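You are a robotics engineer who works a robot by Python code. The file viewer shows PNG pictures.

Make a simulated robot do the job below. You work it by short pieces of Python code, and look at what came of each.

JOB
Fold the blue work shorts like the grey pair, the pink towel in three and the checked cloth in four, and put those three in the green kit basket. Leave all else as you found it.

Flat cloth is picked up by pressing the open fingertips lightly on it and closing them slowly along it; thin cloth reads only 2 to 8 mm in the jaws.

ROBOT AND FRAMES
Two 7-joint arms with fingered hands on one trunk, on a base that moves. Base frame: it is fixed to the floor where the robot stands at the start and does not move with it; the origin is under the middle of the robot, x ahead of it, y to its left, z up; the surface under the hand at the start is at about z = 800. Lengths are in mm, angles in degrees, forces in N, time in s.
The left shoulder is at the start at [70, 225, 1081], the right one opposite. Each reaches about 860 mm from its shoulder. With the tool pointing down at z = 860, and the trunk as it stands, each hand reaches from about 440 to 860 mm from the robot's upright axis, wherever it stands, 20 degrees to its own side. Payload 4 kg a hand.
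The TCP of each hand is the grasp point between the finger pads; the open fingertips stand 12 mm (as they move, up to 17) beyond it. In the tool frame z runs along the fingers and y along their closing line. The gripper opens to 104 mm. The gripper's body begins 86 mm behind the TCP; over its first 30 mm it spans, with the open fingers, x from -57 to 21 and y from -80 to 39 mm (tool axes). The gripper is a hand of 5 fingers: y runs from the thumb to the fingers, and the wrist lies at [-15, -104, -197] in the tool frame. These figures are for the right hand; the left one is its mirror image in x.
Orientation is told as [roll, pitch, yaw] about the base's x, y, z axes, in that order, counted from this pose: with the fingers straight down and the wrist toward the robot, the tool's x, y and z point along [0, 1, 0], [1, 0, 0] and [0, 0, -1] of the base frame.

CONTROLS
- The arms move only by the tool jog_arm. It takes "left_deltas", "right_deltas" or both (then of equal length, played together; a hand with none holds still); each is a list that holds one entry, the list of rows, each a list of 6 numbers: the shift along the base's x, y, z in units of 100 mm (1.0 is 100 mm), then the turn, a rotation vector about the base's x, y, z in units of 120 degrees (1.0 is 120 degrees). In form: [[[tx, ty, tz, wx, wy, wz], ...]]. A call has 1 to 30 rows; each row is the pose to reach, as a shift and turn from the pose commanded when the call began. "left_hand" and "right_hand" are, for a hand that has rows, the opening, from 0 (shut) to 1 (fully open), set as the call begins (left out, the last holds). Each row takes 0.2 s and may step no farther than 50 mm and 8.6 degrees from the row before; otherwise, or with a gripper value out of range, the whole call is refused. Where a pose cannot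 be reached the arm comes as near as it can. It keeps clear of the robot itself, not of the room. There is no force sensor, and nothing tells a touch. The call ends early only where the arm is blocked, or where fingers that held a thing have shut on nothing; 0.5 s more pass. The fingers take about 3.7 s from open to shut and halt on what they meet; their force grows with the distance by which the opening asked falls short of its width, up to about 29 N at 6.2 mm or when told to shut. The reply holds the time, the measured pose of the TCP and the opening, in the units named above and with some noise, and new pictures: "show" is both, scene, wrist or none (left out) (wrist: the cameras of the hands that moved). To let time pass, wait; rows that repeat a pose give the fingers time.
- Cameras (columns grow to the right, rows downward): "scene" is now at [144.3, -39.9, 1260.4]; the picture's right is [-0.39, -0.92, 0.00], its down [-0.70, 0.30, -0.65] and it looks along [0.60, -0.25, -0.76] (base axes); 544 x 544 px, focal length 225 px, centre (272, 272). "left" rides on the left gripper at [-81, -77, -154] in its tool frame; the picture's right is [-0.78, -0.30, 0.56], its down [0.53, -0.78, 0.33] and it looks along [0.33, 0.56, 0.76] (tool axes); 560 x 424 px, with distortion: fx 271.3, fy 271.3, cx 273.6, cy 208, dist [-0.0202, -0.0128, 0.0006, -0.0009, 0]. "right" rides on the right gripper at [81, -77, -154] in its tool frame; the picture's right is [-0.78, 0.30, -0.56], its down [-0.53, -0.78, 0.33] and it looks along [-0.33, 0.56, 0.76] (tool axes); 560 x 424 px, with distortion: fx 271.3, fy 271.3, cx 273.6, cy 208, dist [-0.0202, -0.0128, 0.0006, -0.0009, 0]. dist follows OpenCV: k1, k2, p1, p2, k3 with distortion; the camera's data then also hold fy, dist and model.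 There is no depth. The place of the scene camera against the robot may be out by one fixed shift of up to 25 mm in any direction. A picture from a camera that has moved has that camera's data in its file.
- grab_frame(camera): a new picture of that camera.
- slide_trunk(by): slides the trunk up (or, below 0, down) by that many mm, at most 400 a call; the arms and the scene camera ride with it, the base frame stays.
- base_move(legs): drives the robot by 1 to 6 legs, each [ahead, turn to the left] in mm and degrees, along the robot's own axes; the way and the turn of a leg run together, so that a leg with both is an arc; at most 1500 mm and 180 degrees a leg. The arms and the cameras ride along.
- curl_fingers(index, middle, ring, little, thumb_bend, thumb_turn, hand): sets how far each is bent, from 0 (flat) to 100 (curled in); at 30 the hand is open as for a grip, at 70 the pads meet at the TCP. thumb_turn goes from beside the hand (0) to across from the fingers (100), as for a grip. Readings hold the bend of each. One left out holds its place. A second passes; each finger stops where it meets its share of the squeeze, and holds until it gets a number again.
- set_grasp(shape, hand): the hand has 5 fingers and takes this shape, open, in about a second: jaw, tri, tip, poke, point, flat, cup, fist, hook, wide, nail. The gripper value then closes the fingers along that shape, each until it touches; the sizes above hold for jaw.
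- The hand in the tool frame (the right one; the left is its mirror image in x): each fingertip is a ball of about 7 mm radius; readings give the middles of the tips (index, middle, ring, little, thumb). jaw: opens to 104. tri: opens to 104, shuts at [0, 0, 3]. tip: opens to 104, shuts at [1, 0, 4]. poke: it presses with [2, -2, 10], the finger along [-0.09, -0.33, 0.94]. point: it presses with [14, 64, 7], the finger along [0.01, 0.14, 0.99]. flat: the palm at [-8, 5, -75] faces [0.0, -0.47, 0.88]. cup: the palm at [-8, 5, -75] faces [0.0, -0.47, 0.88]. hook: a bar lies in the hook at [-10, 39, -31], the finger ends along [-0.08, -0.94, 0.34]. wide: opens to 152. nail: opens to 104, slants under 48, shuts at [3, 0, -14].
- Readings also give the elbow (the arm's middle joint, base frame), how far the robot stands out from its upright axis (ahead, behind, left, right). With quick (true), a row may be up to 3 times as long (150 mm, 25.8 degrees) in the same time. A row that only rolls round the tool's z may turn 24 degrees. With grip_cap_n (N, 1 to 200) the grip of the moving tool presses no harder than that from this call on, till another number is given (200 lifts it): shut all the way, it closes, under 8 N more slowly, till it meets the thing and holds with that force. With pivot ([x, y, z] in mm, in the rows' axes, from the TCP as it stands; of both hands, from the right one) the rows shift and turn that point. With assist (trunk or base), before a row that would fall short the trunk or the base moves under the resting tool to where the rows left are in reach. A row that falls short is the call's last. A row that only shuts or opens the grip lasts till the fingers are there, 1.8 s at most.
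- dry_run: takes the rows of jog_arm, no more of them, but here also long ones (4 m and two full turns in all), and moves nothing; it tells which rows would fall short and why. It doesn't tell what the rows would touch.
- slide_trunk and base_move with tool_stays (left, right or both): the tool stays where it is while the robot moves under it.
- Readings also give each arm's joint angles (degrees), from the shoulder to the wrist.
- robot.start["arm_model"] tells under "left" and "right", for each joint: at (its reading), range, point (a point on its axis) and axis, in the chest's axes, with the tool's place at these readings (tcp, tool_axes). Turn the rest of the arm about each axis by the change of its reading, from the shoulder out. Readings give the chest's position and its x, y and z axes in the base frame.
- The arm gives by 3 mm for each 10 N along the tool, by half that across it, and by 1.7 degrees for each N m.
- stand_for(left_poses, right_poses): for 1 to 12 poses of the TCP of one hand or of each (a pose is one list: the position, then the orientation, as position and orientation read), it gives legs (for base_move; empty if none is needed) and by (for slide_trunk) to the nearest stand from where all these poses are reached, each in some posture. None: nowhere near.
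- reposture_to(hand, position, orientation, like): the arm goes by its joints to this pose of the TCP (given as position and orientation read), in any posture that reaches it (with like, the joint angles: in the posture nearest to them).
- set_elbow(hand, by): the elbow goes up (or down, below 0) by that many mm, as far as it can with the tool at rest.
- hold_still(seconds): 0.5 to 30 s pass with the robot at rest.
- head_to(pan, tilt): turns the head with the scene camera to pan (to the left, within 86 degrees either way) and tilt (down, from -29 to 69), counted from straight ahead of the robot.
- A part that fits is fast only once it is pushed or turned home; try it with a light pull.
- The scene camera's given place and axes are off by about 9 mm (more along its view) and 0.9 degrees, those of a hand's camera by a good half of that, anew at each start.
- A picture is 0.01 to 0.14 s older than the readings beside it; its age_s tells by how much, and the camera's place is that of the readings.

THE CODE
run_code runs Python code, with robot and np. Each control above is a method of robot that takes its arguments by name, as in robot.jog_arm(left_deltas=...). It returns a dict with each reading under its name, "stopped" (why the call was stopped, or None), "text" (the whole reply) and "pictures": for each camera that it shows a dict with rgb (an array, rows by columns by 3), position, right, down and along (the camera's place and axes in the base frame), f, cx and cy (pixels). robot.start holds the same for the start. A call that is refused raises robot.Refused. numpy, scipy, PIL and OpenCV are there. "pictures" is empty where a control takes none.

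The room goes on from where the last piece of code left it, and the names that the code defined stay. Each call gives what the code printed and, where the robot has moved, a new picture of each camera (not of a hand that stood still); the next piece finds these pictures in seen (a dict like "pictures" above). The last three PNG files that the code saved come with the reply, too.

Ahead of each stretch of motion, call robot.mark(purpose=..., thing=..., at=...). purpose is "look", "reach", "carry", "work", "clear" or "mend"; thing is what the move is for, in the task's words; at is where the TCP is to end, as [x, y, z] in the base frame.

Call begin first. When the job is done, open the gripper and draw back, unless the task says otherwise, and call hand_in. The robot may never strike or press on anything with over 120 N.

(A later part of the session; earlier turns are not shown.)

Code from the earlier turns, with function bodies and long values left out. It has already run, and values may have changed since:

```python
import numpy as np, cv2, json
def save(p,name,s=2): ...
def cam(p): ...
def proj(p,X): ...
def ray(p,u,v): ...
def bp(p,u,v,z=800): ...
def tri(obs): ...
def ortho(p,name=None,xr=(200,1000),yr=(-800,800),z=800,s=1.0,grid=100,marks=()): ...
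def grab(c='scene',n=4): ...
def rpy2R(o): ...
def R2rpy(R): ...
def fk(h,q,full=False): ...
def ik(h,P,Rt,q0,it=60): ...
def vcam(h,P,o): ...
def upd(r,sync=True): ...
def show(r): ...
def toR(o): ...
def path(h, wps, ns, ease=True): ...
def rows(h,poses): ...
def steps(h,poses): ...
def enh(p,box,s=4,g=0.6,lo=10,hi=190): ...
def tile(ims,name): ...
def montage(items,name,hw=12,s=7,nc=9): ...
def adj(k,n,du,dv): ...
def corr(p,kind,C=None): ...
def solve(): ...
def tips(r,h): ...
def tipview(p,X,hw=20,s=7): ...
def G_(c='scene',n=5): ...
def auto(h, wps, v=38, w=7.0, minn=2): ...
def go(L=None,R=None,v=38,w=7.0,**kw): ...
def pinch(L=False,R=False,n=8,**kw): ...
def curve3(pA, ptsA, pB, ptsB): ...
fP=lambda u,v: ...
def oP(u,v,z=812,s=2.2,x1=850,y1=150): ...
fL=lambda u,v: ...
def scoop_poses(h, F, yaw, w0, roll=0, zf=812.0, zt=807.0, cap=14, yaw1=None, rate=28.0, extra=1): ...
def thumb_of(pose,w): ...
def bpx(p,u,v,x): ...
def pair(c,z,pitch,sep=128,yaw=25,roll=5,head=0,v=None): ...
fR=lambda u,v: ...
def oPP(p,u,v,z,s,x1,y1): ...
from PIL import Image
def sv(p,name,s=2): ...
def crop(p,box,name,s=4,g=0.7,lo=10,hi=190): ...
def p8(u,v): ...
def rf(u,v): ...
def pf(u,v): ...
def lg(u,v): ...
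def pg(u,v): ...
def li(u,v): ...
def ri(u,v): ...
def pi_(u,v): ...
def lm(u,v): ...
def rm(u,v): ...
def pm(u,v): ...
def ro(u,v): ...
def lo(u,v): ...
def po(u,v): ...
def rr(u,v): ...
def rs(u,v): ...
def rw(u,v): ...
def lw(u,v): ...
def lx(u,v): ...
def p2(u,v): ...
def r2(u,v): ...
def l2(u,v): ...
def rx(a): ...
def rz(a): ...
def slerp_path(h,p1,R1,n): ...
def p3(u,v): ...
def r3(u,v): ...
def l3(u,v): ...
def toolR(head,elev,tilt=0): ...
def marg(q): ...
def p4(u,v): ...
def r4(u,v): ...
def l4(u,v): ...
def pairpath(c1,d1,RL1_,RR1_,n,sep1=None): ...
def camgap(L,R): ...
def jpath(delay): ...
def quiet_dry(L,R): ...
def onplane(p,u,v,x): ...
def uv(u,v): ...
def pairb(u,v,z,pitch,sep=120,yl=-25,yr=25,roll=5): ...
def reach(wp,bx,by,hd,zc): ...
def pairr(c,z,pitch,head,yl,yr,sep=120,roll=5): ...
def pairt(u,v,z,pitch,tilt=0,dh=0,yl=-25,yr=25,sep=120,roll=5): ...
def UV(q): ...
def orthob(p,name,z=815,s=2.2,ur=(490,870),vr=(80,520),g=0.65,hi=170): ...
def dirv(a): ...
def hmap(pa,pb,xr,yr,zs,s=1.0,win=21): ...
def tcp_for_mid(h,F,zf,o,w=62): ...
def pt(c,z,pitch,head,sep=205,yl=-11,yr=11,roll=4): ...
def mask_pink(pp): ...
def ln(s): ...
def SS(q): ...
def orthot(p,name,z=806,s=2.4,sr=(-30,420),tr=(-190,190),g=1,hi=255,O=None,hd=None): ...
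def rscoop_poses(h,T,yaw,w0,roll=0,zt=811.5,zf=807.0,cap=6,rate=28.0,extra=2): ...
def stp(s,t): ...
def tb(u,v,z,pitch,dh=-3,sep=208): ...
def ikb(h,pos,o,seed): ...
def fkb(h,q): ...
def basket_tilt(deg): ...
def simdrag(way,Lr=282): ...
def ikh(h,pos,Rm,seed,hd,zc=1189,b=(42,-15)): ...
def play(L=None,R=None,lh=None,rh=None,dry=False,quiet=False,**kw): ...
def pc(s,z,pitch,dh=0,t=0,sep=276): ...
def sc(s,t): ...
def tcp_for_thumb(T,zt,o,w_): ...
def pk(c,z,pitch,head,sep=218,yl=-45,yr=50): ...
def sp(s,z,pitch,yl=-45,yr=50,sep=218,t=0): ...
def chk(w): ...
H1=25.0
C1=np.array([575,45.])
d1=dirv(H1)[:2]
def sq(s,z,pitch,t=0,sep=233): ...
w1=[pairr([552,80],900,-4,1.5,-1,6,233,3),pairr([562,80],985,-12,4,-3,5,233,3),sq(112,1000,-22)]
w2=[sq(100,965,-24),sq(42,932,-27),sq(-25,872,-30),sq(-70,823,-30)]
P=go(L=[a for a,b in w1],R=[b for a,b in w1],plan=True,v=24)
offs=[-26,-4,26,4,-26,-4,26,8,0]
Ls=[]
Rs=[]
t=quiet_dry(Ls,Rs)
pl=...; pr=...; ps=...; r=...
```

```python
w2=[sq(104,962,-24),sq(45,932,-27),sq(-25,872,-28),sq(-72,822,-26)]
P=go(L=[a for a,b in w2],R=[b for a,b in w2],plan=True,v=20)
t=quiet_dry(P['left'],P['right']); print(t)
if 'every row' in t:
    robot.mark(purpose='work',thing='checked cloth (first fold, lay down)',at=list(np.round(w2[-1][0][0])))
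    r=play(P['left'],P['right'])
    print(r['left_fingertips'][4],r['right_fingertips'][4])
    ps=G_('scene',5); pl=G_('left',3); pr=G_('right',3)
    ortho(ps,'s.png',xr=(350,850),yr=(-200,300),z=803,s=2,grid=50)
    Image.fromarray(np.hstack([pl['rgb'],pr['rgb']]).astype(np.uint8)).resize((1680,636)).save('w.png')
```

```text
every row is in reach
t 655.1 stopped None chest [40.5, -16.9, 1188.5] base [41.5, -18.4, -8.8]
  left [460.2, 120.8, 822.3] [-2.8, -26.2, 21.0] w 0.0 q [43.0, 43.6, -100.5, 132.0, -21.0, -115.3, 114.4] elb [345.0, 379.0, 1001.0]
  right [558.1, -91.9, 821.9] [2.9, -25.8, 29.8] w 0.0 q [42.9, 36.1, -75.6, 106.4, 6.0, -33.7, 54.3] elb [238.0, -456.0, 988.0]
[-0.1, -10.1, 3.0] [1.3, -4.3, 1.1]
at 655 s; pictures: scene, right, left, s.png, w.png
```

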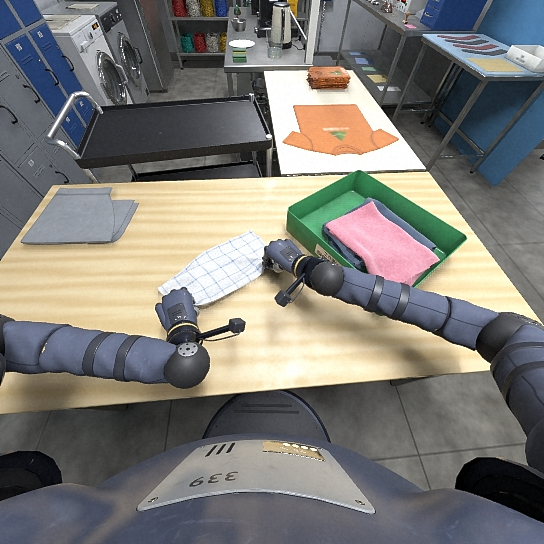

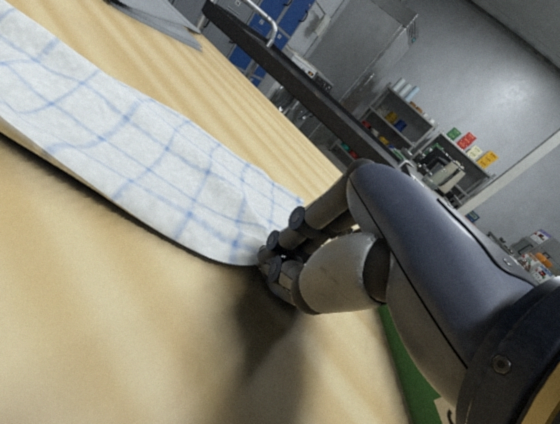

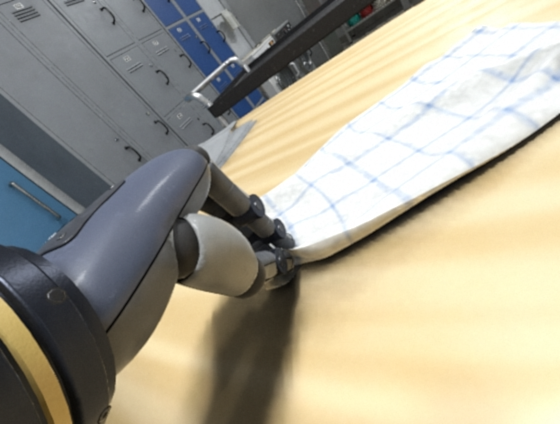

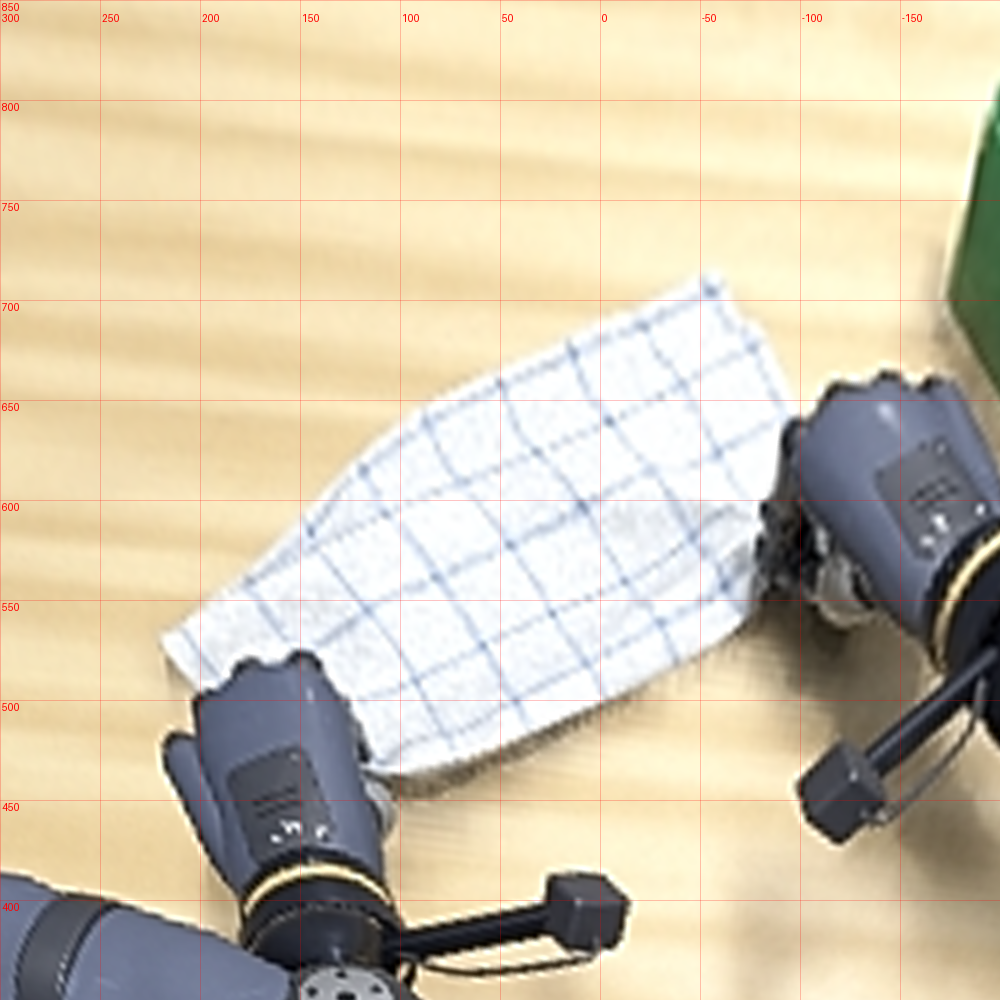

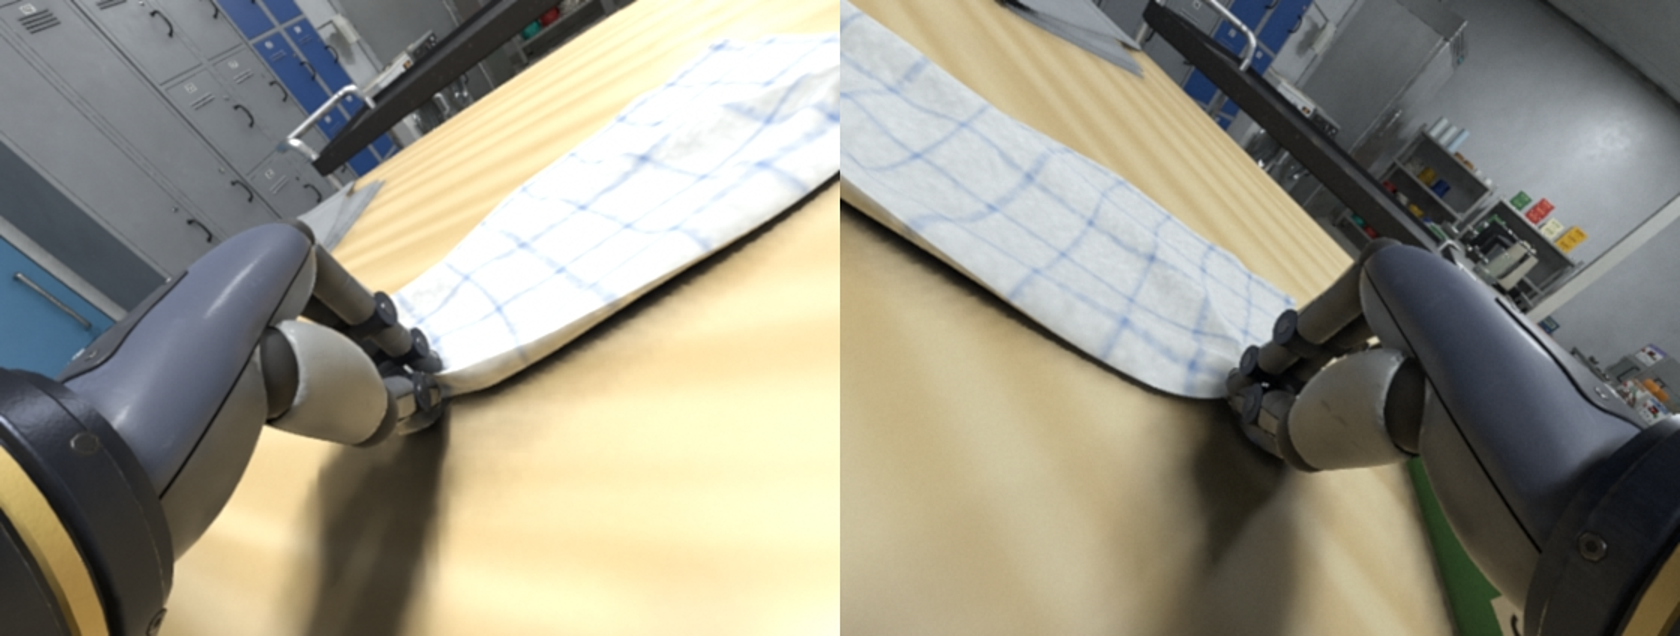

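```python
ps=G_('scene',11); pl=G_('left',7); pr=G_('right',7)
crop(ps,(145,220,285,320),'s.png',s=9,g=1.8,lo=100,hi=255)
crop(pl,(250,10,560,280),'l.png',s=4,g=2.0,lo=100,hi=255)
crop(pr,(0,0,320,280),'r.png',s=4,g=1.5,lo=60,hi=230)
```

```text
at 655 s; pictures: s.png, l.png, r.png
```

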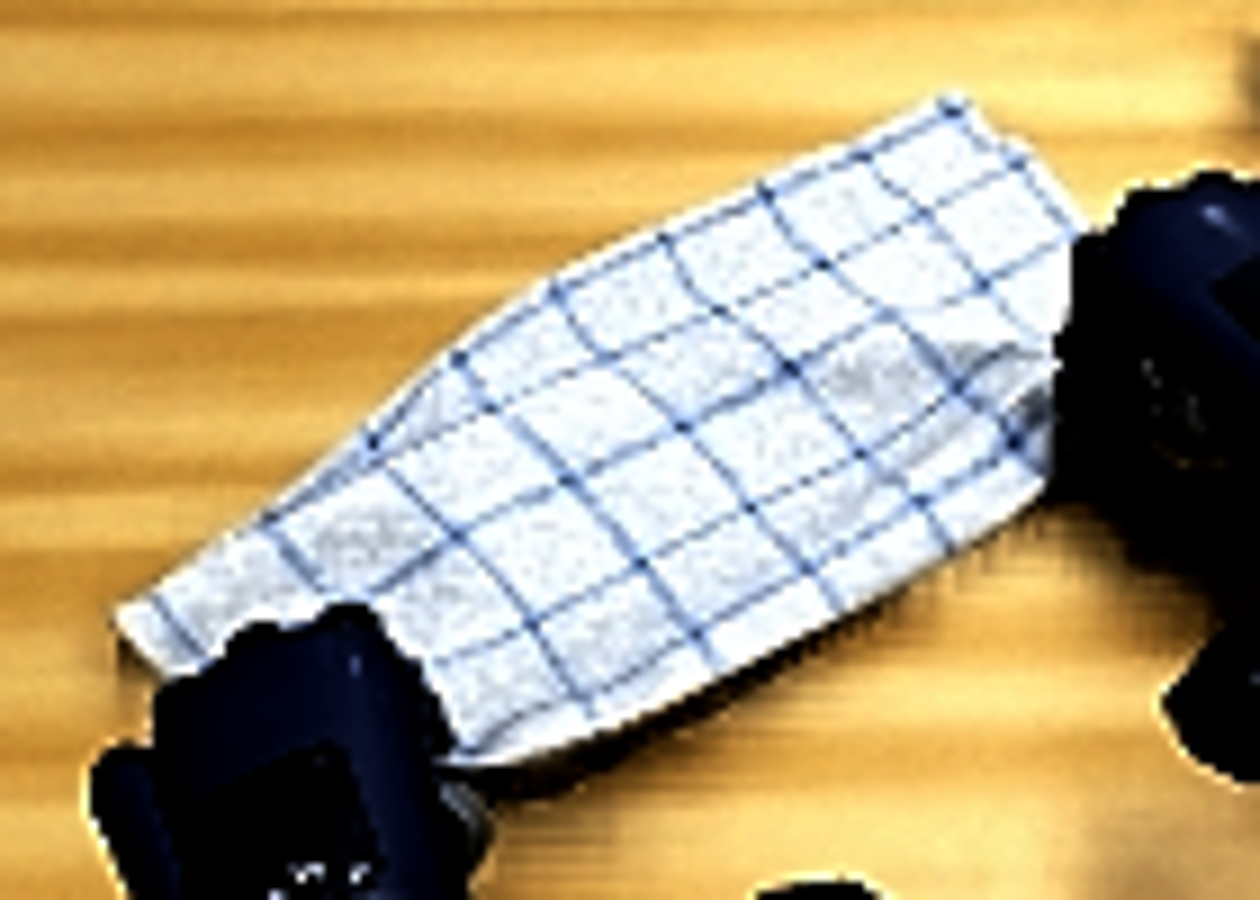

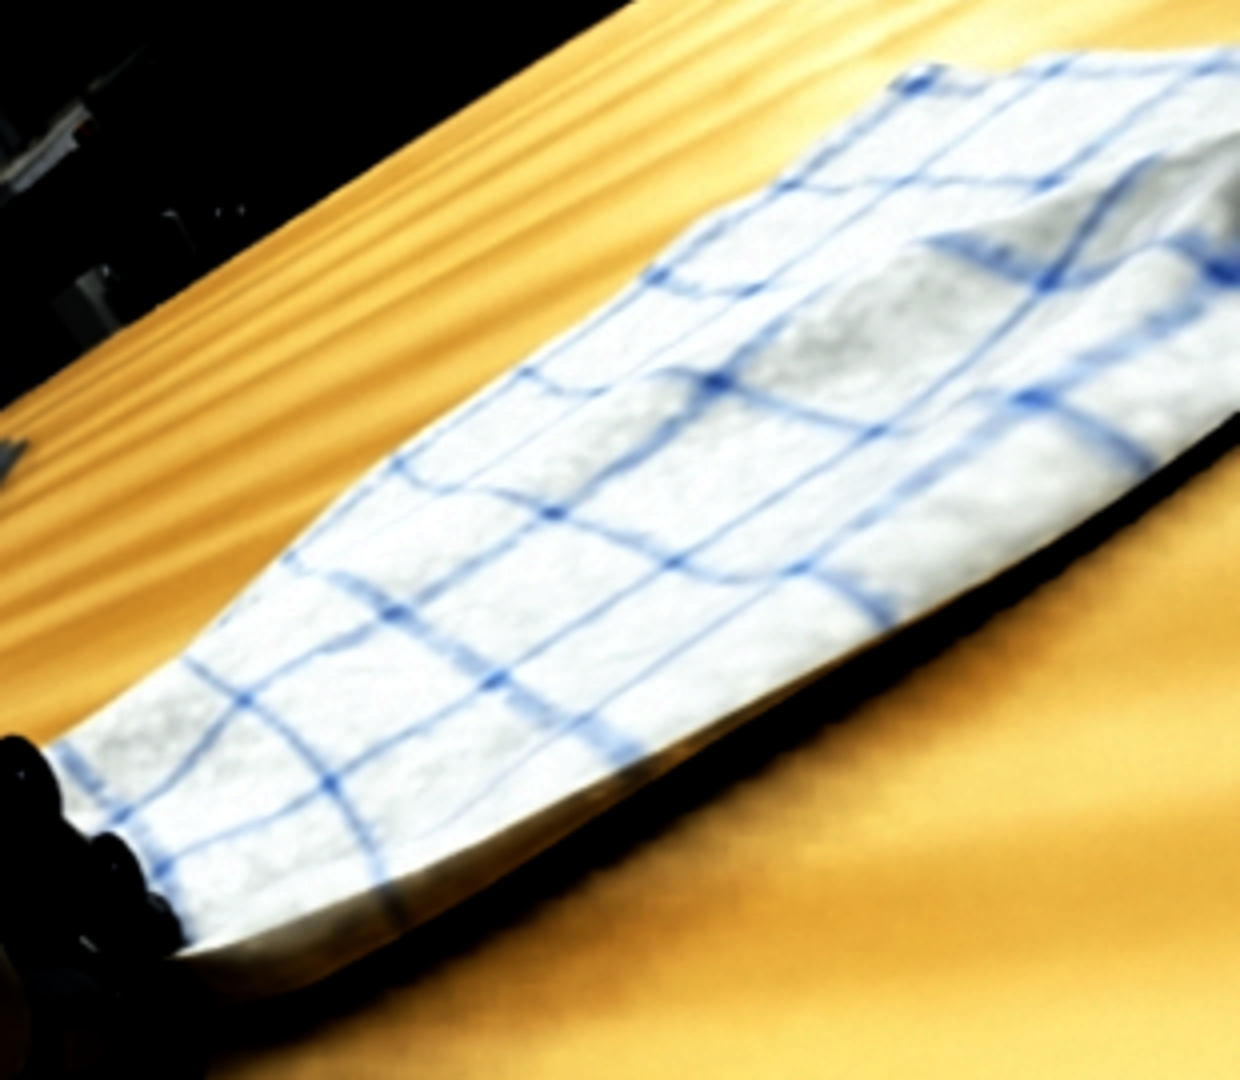

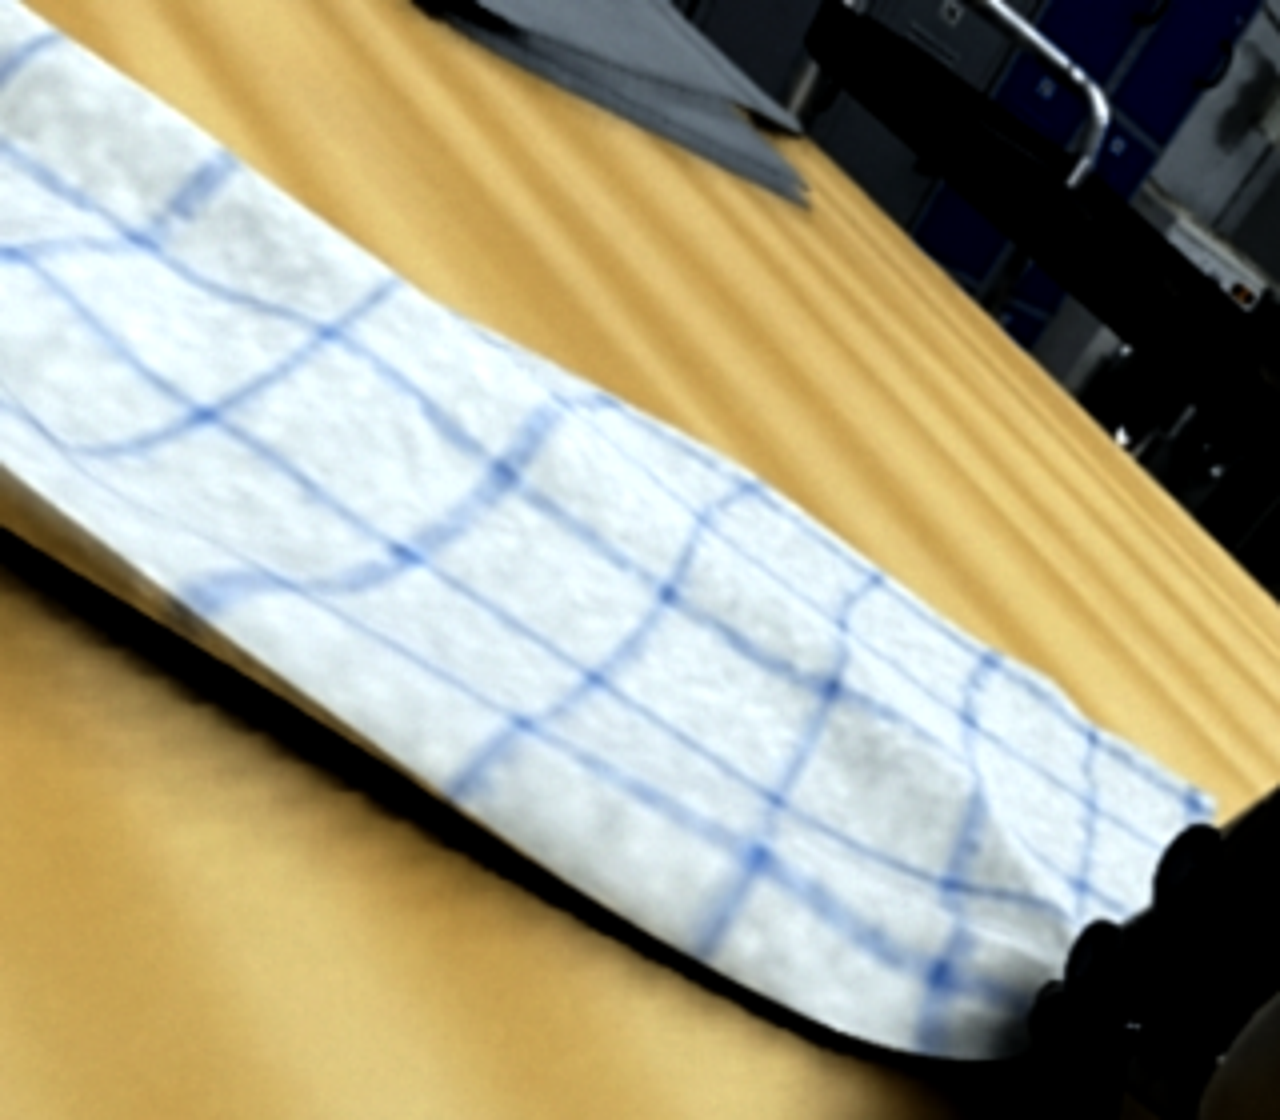

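```python
def sq(s,z,pitch,t=0,sep=233,yl=-4,yr=5,roll=3): 
    c=C1+s*d1+t*np.array([-d1[1],d1[0]]); return pairr(c,z,pitch,H1,yl,yr,sep,roll)
w1=[sq(-50,880,-20,sep=235),sq(-5,965,-12,sep=238,yl=-6,yr=6,roll=2),sq(60,1020,-10,sep=241,yl=-7,yr=7,roll=1),sq(165,1020,-10,sep=241,yl=-7,yr=7,roll=1)]
chk(w1)
P=go(L=[a for a,b in w1],R=[b for a,b in w1],plan=True,v=24)
t=quiet_dry(P['left'],P['right']); print(t,camgap(P['left'],P['right']))
if 'every row' in t:
    robot.mark(purpose='mend',thing='checked cloth (lift to lay the first fold again)',at=list(np.round(w1[-1][0][0])))
    r=play(P['left'],P['right'])
    r=robot.hold_still(seconds=0.5); upd(r,False)
    print(r['left_fingertips'][4],r['right_fingertips'][4])
    ps=G_('scene',5); pl=G_('left',3); pr=G_('right',3)
    crop(ps,(100,130,280,270),'s.png',s=7,g=1.1,lo=20,hi=255)
    Image.fromarray(np.hstack([pl['rgb'],pr['rgb']]).astype(np.uint8)).resize((1680,636)).save('w.png')
```

```text
[480. 130. 880.] [  48.   50.  -89.  140.   -5. -113.  108.] 0.1 | [579. -83. 880.] [ 58.  34. -80. 107.  25. -43.  50.] 0.0
[520. 151. 965.] [  60.   57.  -71.  141.   26. -107.   97.] 0.0 | [621. -65. 965.] [ 76.  26. -81.  99.  50. -53.  40.] 0.0
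[ 578.  180. 1020.] [  68.   61.  -64.  131.   39. -101.   85.] 0.0 | [ 680.  -39. 1020.] [ 84.  16. -80.  81.  63. -54.  29.] 0.0
[ 674.  224. 1020.] [ 70.  60. -63. 111.  39. -87.  72.] 0.0 | [ 775.    6. 1020.] [ 86.  -6. -77.  39.  75. -48.   4.] 0.1
every row is in reach 109.55247949652636
t 658.9 stopped None chest [40.4, -17.2, 1189.2] base [41.4, -18.4, -8.8]
  left [673.8, 223.6, 1020.8] [-1.0, -10.4, 18.1] w 0.0 q [70.9, 60.7, -65.1, 111.7, 39.1, -86.1, 72.7] elb [355.0, 444.0, 1139.0]
  right [775.0, 4.7, 1020.1] [1.0, -10.3, 31.6] w 0.0 q [87.0, -5.6, -80.0, 39.9, 76.9, -47.1, 5.8] elb [405.1, -249.0, 1176.0]
[-0.2, -8.7, 2.5] [1.3, -4.3, 1.1]
at 660 s; pictures: scene, right, left, s.png, w.png
```

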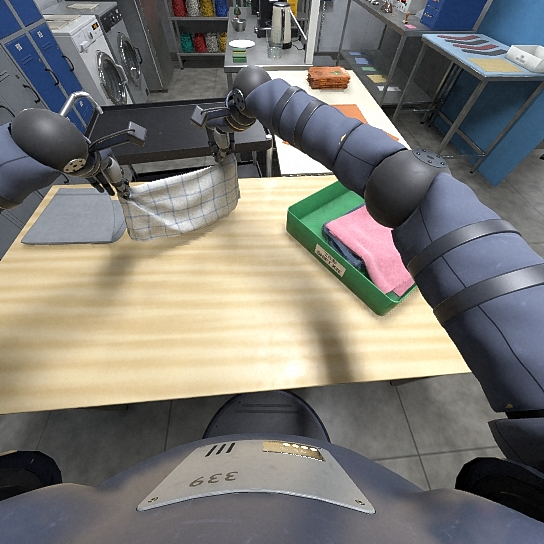

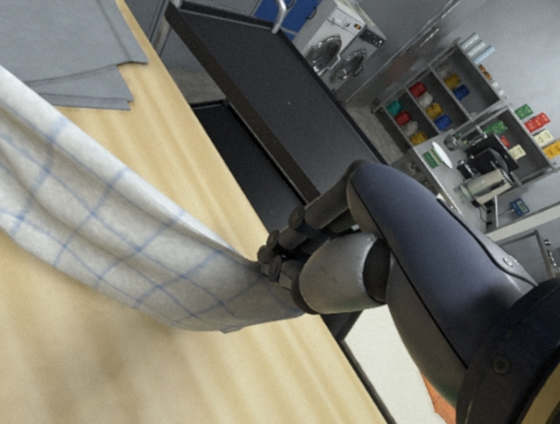

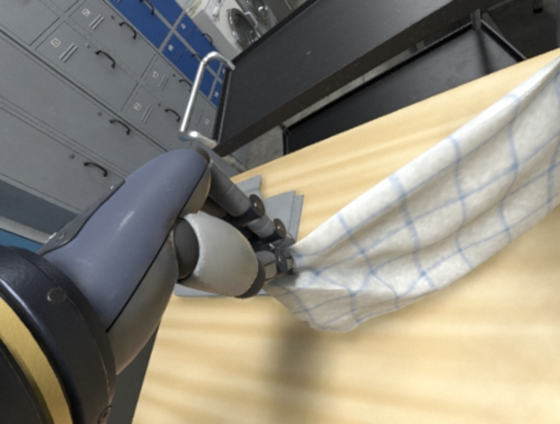

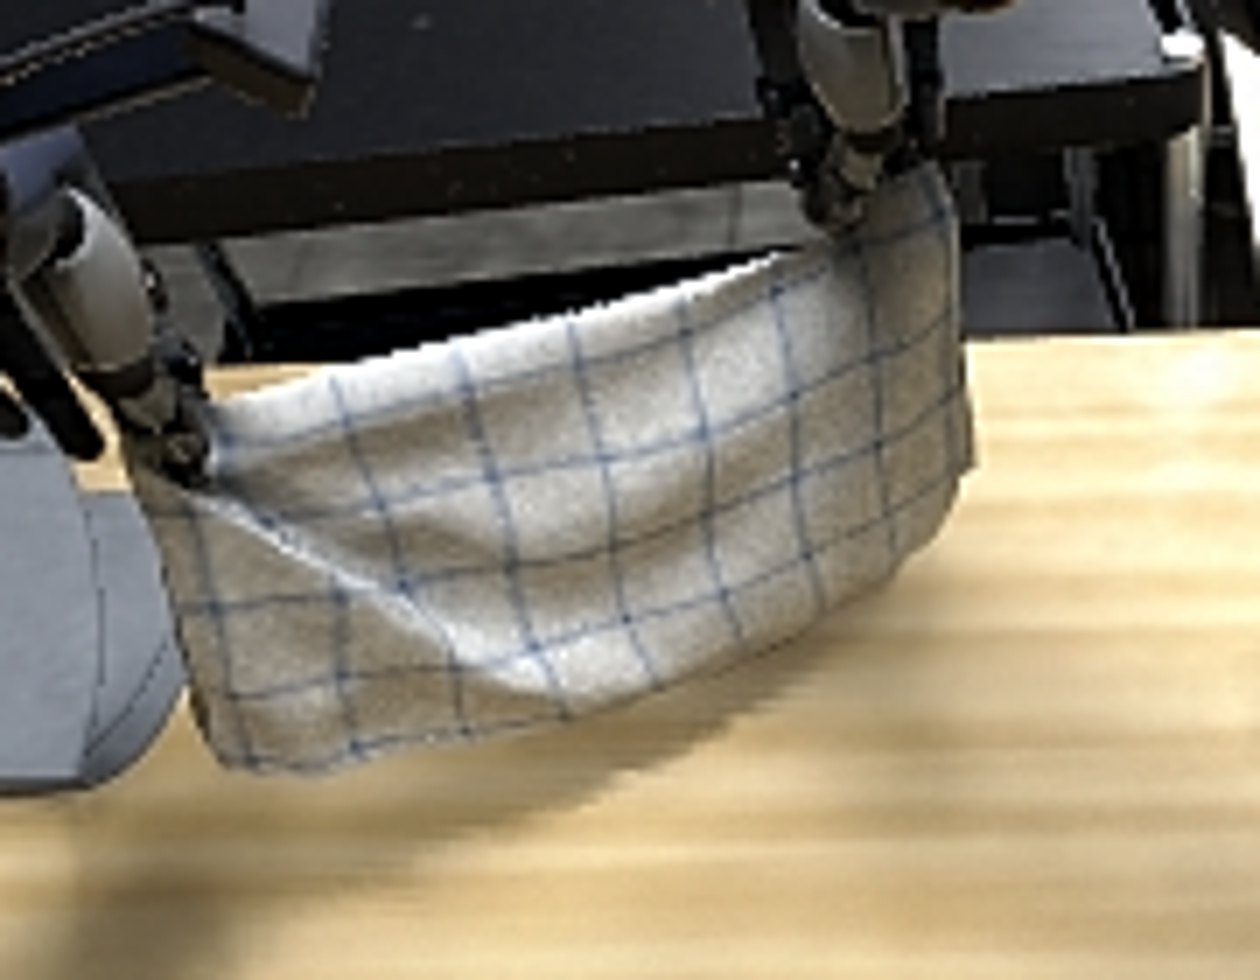

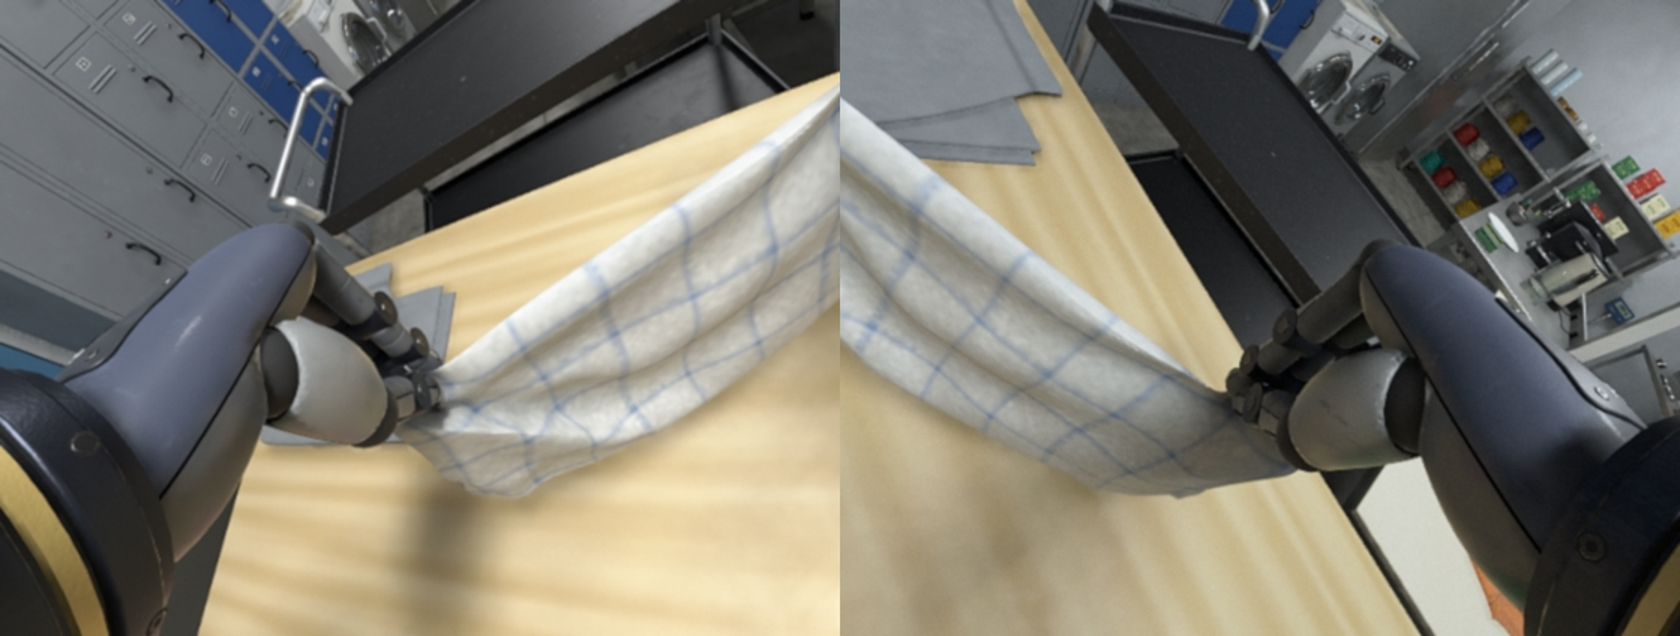

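```python
print(tri([(ps,100+357/7,130+748/7),(pl,530/1.5,480/1.5)]))
print(tri([(ps,100+250/7,130+762/7),(pl,470/1.5,485/1.5)]))
print(tri([(ps,100+975/7,130+465/7),(pr,(1178-840)/1.5,498/1.5)]))
ps=G_('scene',9); pl=G_('left',7); pr=G_('right',7)
crop(ps,(190,150,260,235),'s.png',s=12,g=1.1,lo=20,hi=230)
crop(pr,(90,240,330,360),'r.png',s=5,g=1.0,lo=20,hi=200)
```

```text
(array([653.38436383, 224.46277167, 877.21589042]), [array([-0.7,  0. ]), array([ 1.8, -0.4])])
(array([652.88535841, 268.23102438, 876.71956417]), [array([-1.8, -0.2]), array([ 3.8, -0.3])])
(array([782.13683417, -32.79868095, 886.60142019]), [array([ 0.1, -0.1]), array([-0.3, -0.2])])
at 661 s; pictures: s.png, r.png
```

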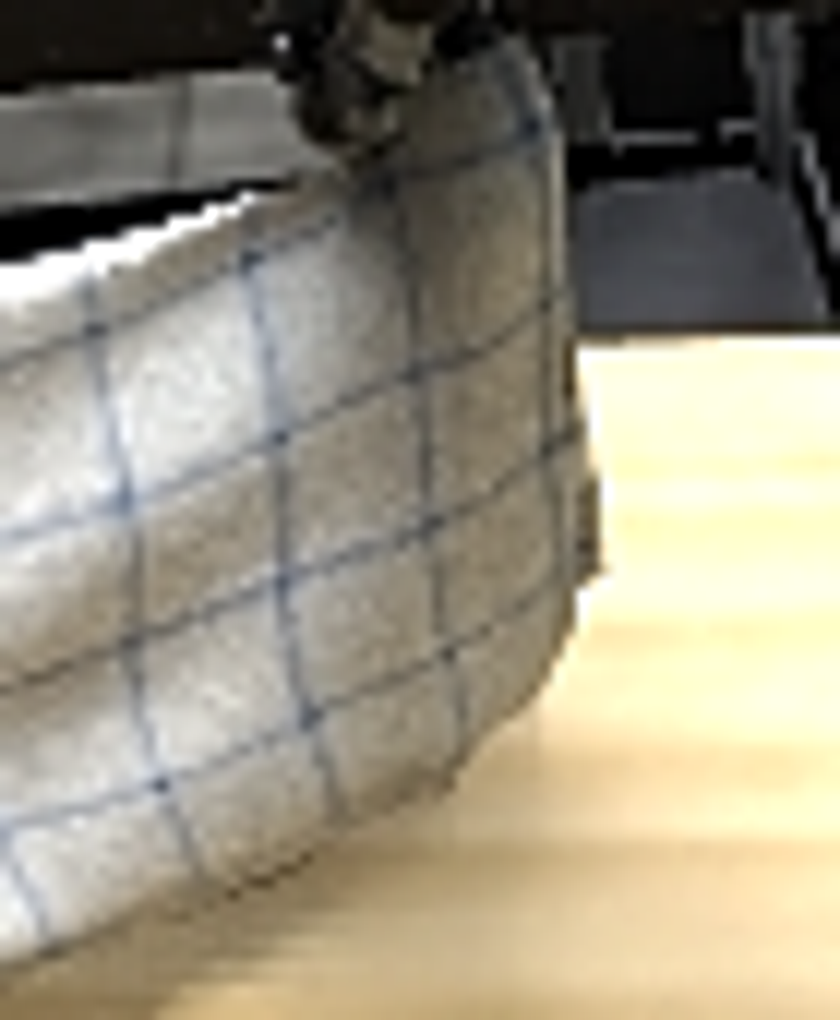

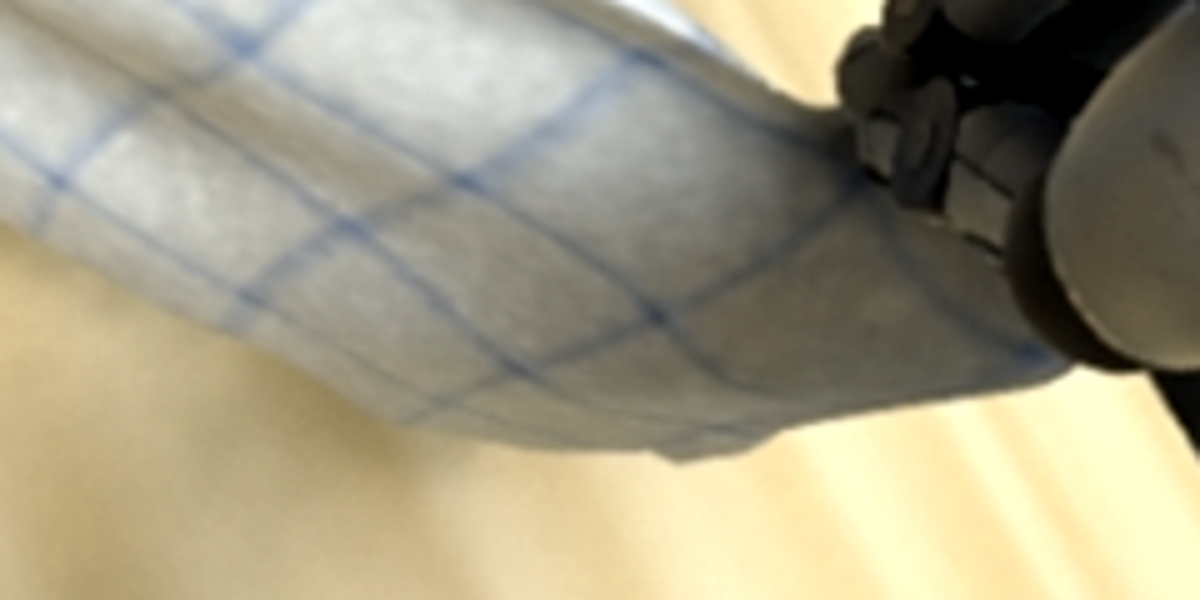

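```python
kw=dict(sep=240,yl=-8,yr=7,roll=1)
w2=[sq(168,986,-10,**kw),sq(122,967,-12,**kw),sq(68,948,-14,**kw),sq(22,917,-17,**kw),sq(-47,863,-20,**kw),sq(-80,821,-20,**kw)]
chk(w2)
P=go(L=[a for a,b in w2],R=[b for a,b in w2],plan=True,v=26)
t=quiet_dry(P['left'],P['right']); print(t,len(P['left']))
if 'every row' in t:
    robot.mark(purpose='work',thing='checked cloth (first fold, lay down)',at=list(np.round(w2[-1][0][0])))
    r=play(P['left'],P['right'])
    print(r['left_fingertips'][4],r['right_fingertips'][4])
    ps=G_('scene',9); pl=G_('left',3); pr=G_('right',3)
    ortho(ps,'s.png',xr=(350,850),yr=(-200,300),z=803,s=2,grid=50)
    crop(ps,(135,215,285,325),'c.png',s=8,g=1.8,lo=100,hi=255)
    Image.fromarray(np.hstack([pl['rgb'],pr['rgb']]).astype(np.uint8)).resize((1680,636)).save('w.png')
```

```text
[677. 225. 986.] [ 67.  61. -67. 111.  36. -81.  74.] 0.0 | [778.   7. 986.] [ 84.  -7. -80.  37.  77. -44.   3.] 0.0
[635. 205. 967.] [ 64.  62. -69. 121.  30. -85.  82.] 0.0 | [736. -12. 967.] [ 82.   6. -86.  61.  66. -42.  21.] 0.0
[586. 182. 948.] [ 60.  62. -72. 130.  23. -92.  90.] 0.1 | [687. -35. 948.] [ 80.  16. -88.  80.  54. -41.  36.] 0.0
[544. 163. 917.] [ 54.  59. -78. 136.  11. -98.  97.] 0.2 | [646. -54. 917.] [ 74.  24. -89.  93.  40. -40.  46.] 0.1
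[482. 134. 863.] [  45.   51.  -88.  139.   -8. -108.  105.] 0.0 | [583. -84. 863.] [ 62.  34. -88. 105.  21. -39.  55.] 0.0
[452. 120. 821.] [  40.   47.  -94.  135.  -16. -110.  109.] 0.1 | [553. -98. 821.] [ 55.  37. -87. 107.  12. -37.  58.] 0.0
every row is in reach 14
t 664.0 stopped None chest [40.3, -16.9, 1188.1] base [41.4, -18.4, -8.8]
  left [451.2, 120.6, 821.7] [-1.1, -20.4, 17.2] w 0.0 q [38.7, 46.8, -93.2, 135.3, -17.4, -110.0, 108.0] elb [327.0, 396.0, 1000.0]
  right [551.7, -97.7, 820.9] [1.0, -20.2, 31.7] w 0.0 q [54.5, 37.1, -87.2, 107.4, 11.7, -37.0, 58.1] elb [269.0, -465.0, 1029.0]
[-0.2, -8.7, 2.5] [1.3, -4.3, 1.1]
at 664 s; pictures: scene, right, left, s.png, c.png, w.png
```

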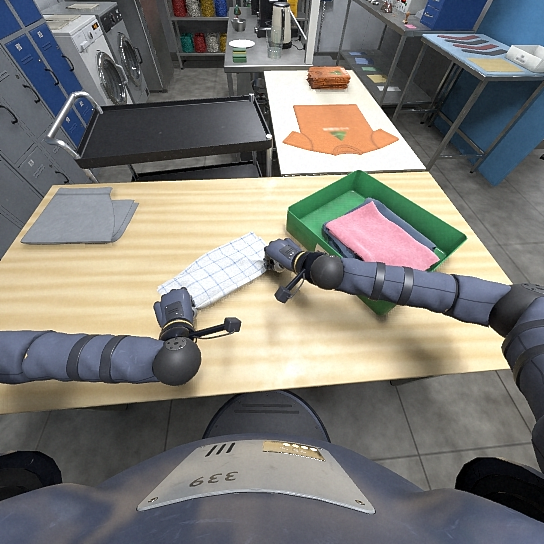

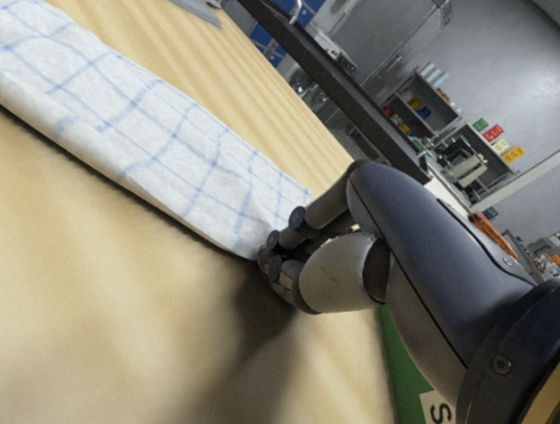

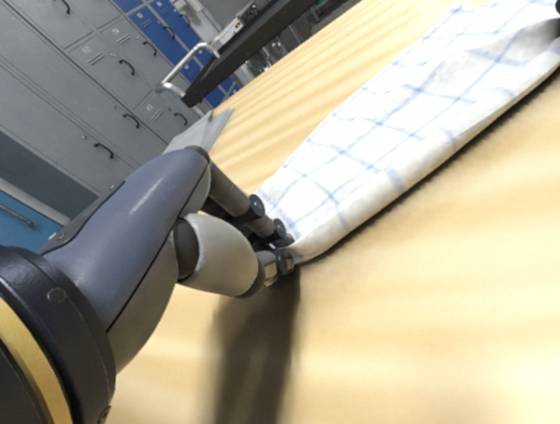

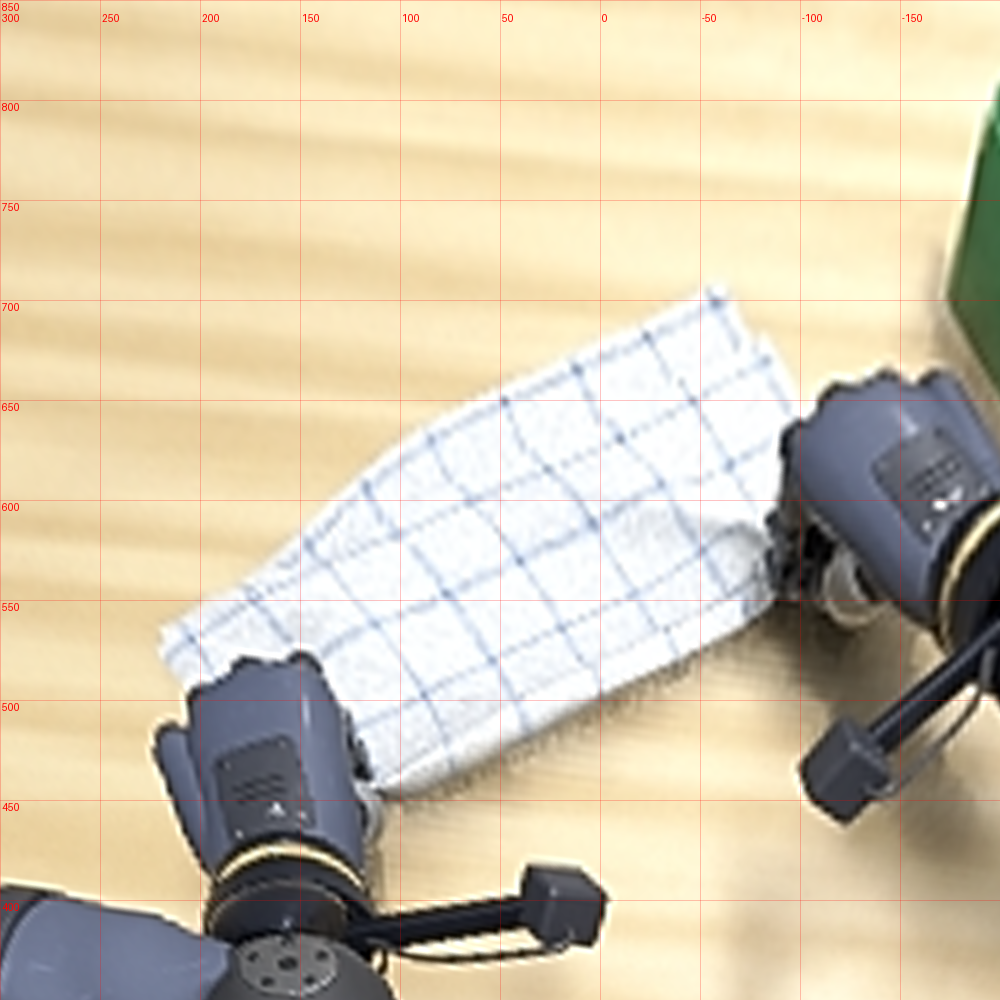

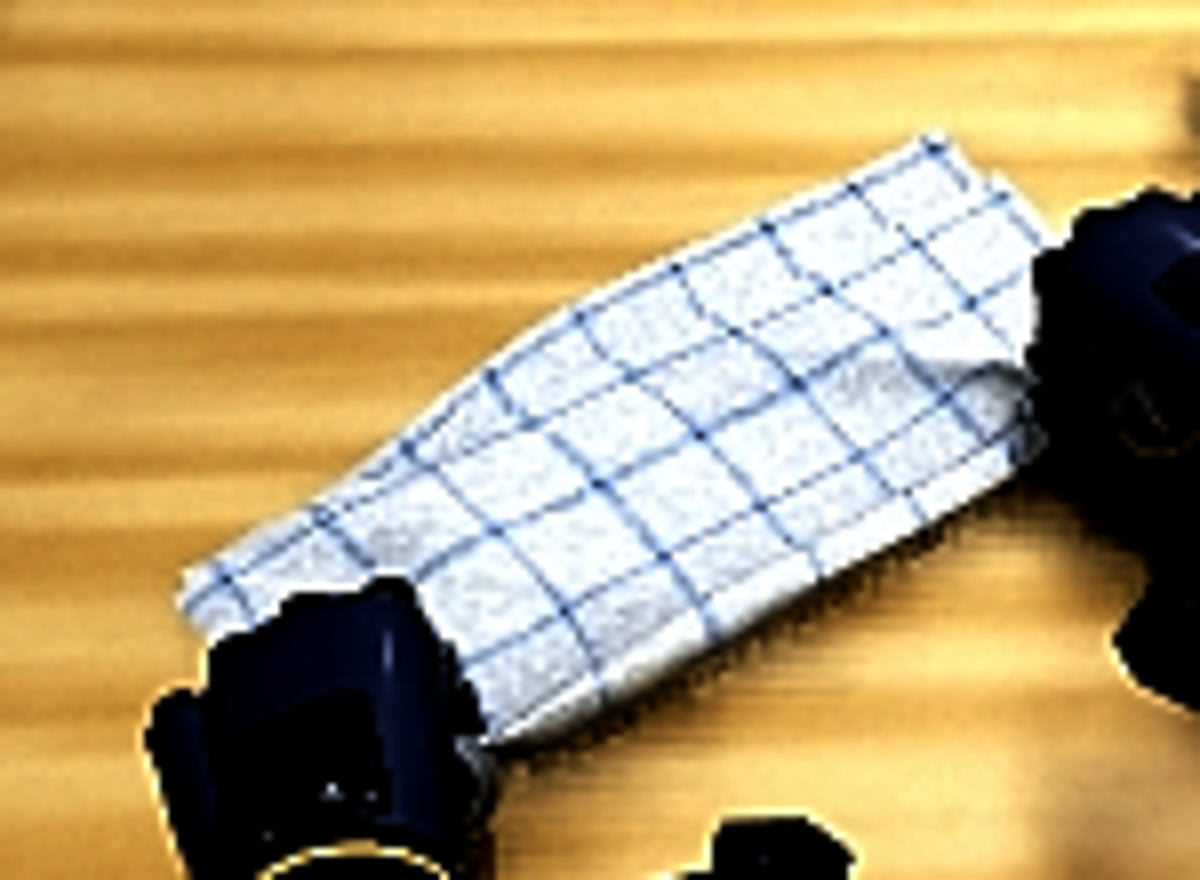

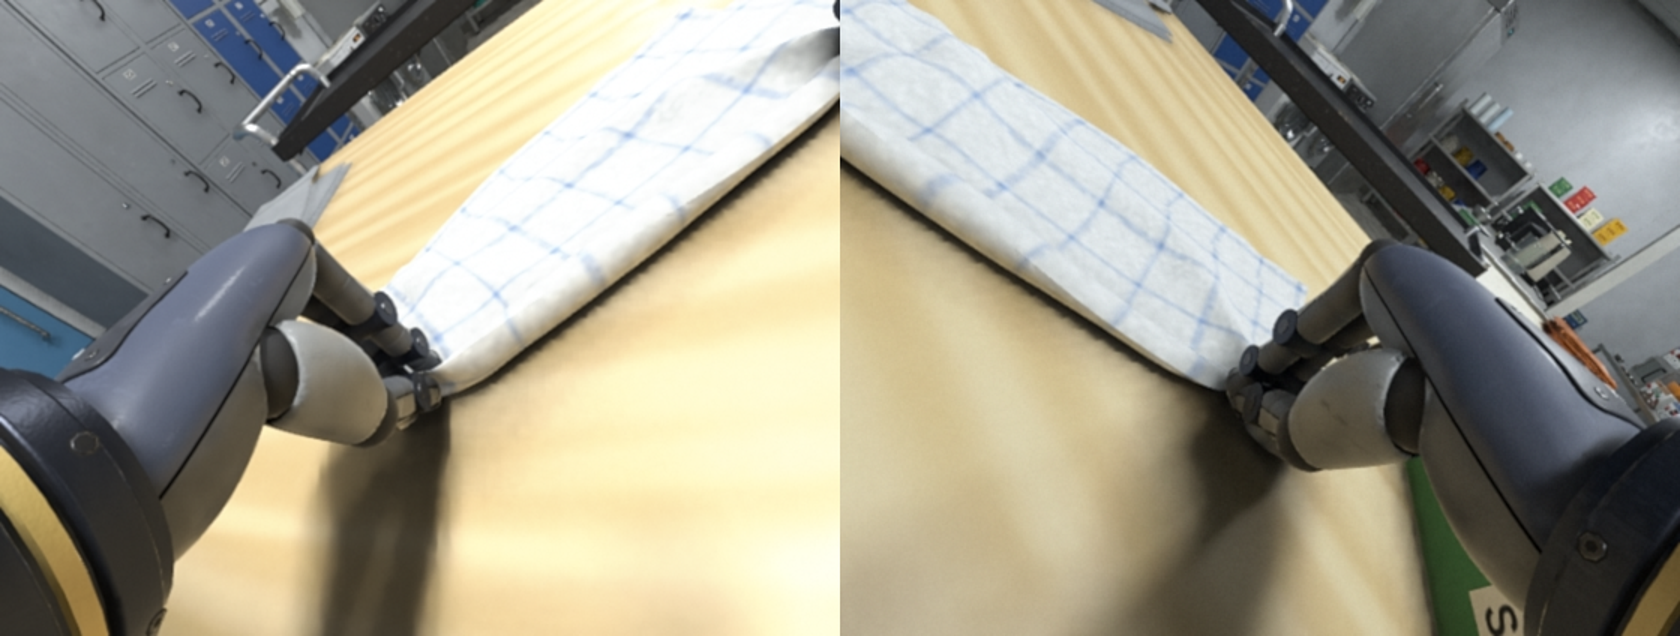

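```python
robot.mark(purpose='clear',thing='checked cloth',at=[451,121,850])
kw=dict(sep=240,yl=-8,yr=7,roll=1)
a,b=sq(-82,829,-12,**kw)
r=play(slerp_path('left',a[0],rpy2R(a[1]),4),slerp_path('right',b[0],rpy2R(b[1]),4),lh=0.5,rh=0.5,quiet=True); print(r['left_width'],r['right_width'])
kw=dict(sep=225,yl=-9,yr=9,roll=3)
w1=[sq(-78,862,-5,**kw),sq(-25,868,12,**kw)]
chk(w1)
P=go(L=[a for a,b in w1],R=[b for a,b in w1],plan=True,v=22)
t=quiet_dry(P['left'],P['right']); print(t,camgap(P['left'],P['right']))
if 'every row' in t:
    robot.mark(purpose='reach',thing='checked cloth (top layer)',at=list(np.round(w1[-1][0][0])))
    r=play(P['left'],P['right'])
    ps=G_('scene',9); pl=G_('left',5); pr=G_('right',5)
    mk=[*tips(r,'left')[[0,1,2,4]],*tips(r,'right')[[0,1,2,4]]]
    ortho(ps,'s.png',xr=(350,850),yr=(-200,300),z=804,s=2,grid=50,marks=mk)
    ortho(pl,'l.png',xr=(400,720),yr=(-40,280),z=804,s=3,grid=40,marks=mk)
    ortho(pr,'r.png',xr=(440,760),yr=(-170,150),z=804,s=3,grid=40,marks=mk)
```

```text
51.8 51.8
[457. 114. 862.] [  44.   52.  -78.  141.   11. -104.  103.] 0.1 | [552. -90. 862.] [ 73.  32. -94. 105.  46. -46.  45.] 0.0
[505. 136. 868.] [ 50.  58. -67. 128.  42. -91.  91.] 0.0 | [600. -68. 868.] [ 82.  16. -97.  80.  75. -56.  28.] 0.2
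every row is in reach 94.41966040262405
t 666.9 stopped None chest [40.2, -17.2, 1188.9] base [41.4, -18.4, -8.8]
  left [504.8, 136.7, 868.3] [-2.9, 11.7, 16.1] w 52.2 q [50.4, 57.7, -67.2, 128.0, 41.6, -90.6, 90.8] elb [336.0, 437.0, 1073.0]
  right [598.7, -67.6, 868.4] [3.0, 12.0, 33.9] w 51.8 q [80.2, 15.7, -94.8, 80.4, 73.2, -57.4, 27.4] elb [379.0, -368.0, 1132.0]
at 667 s; pictures: scene, right, left, s.png, l.png, r.png
```

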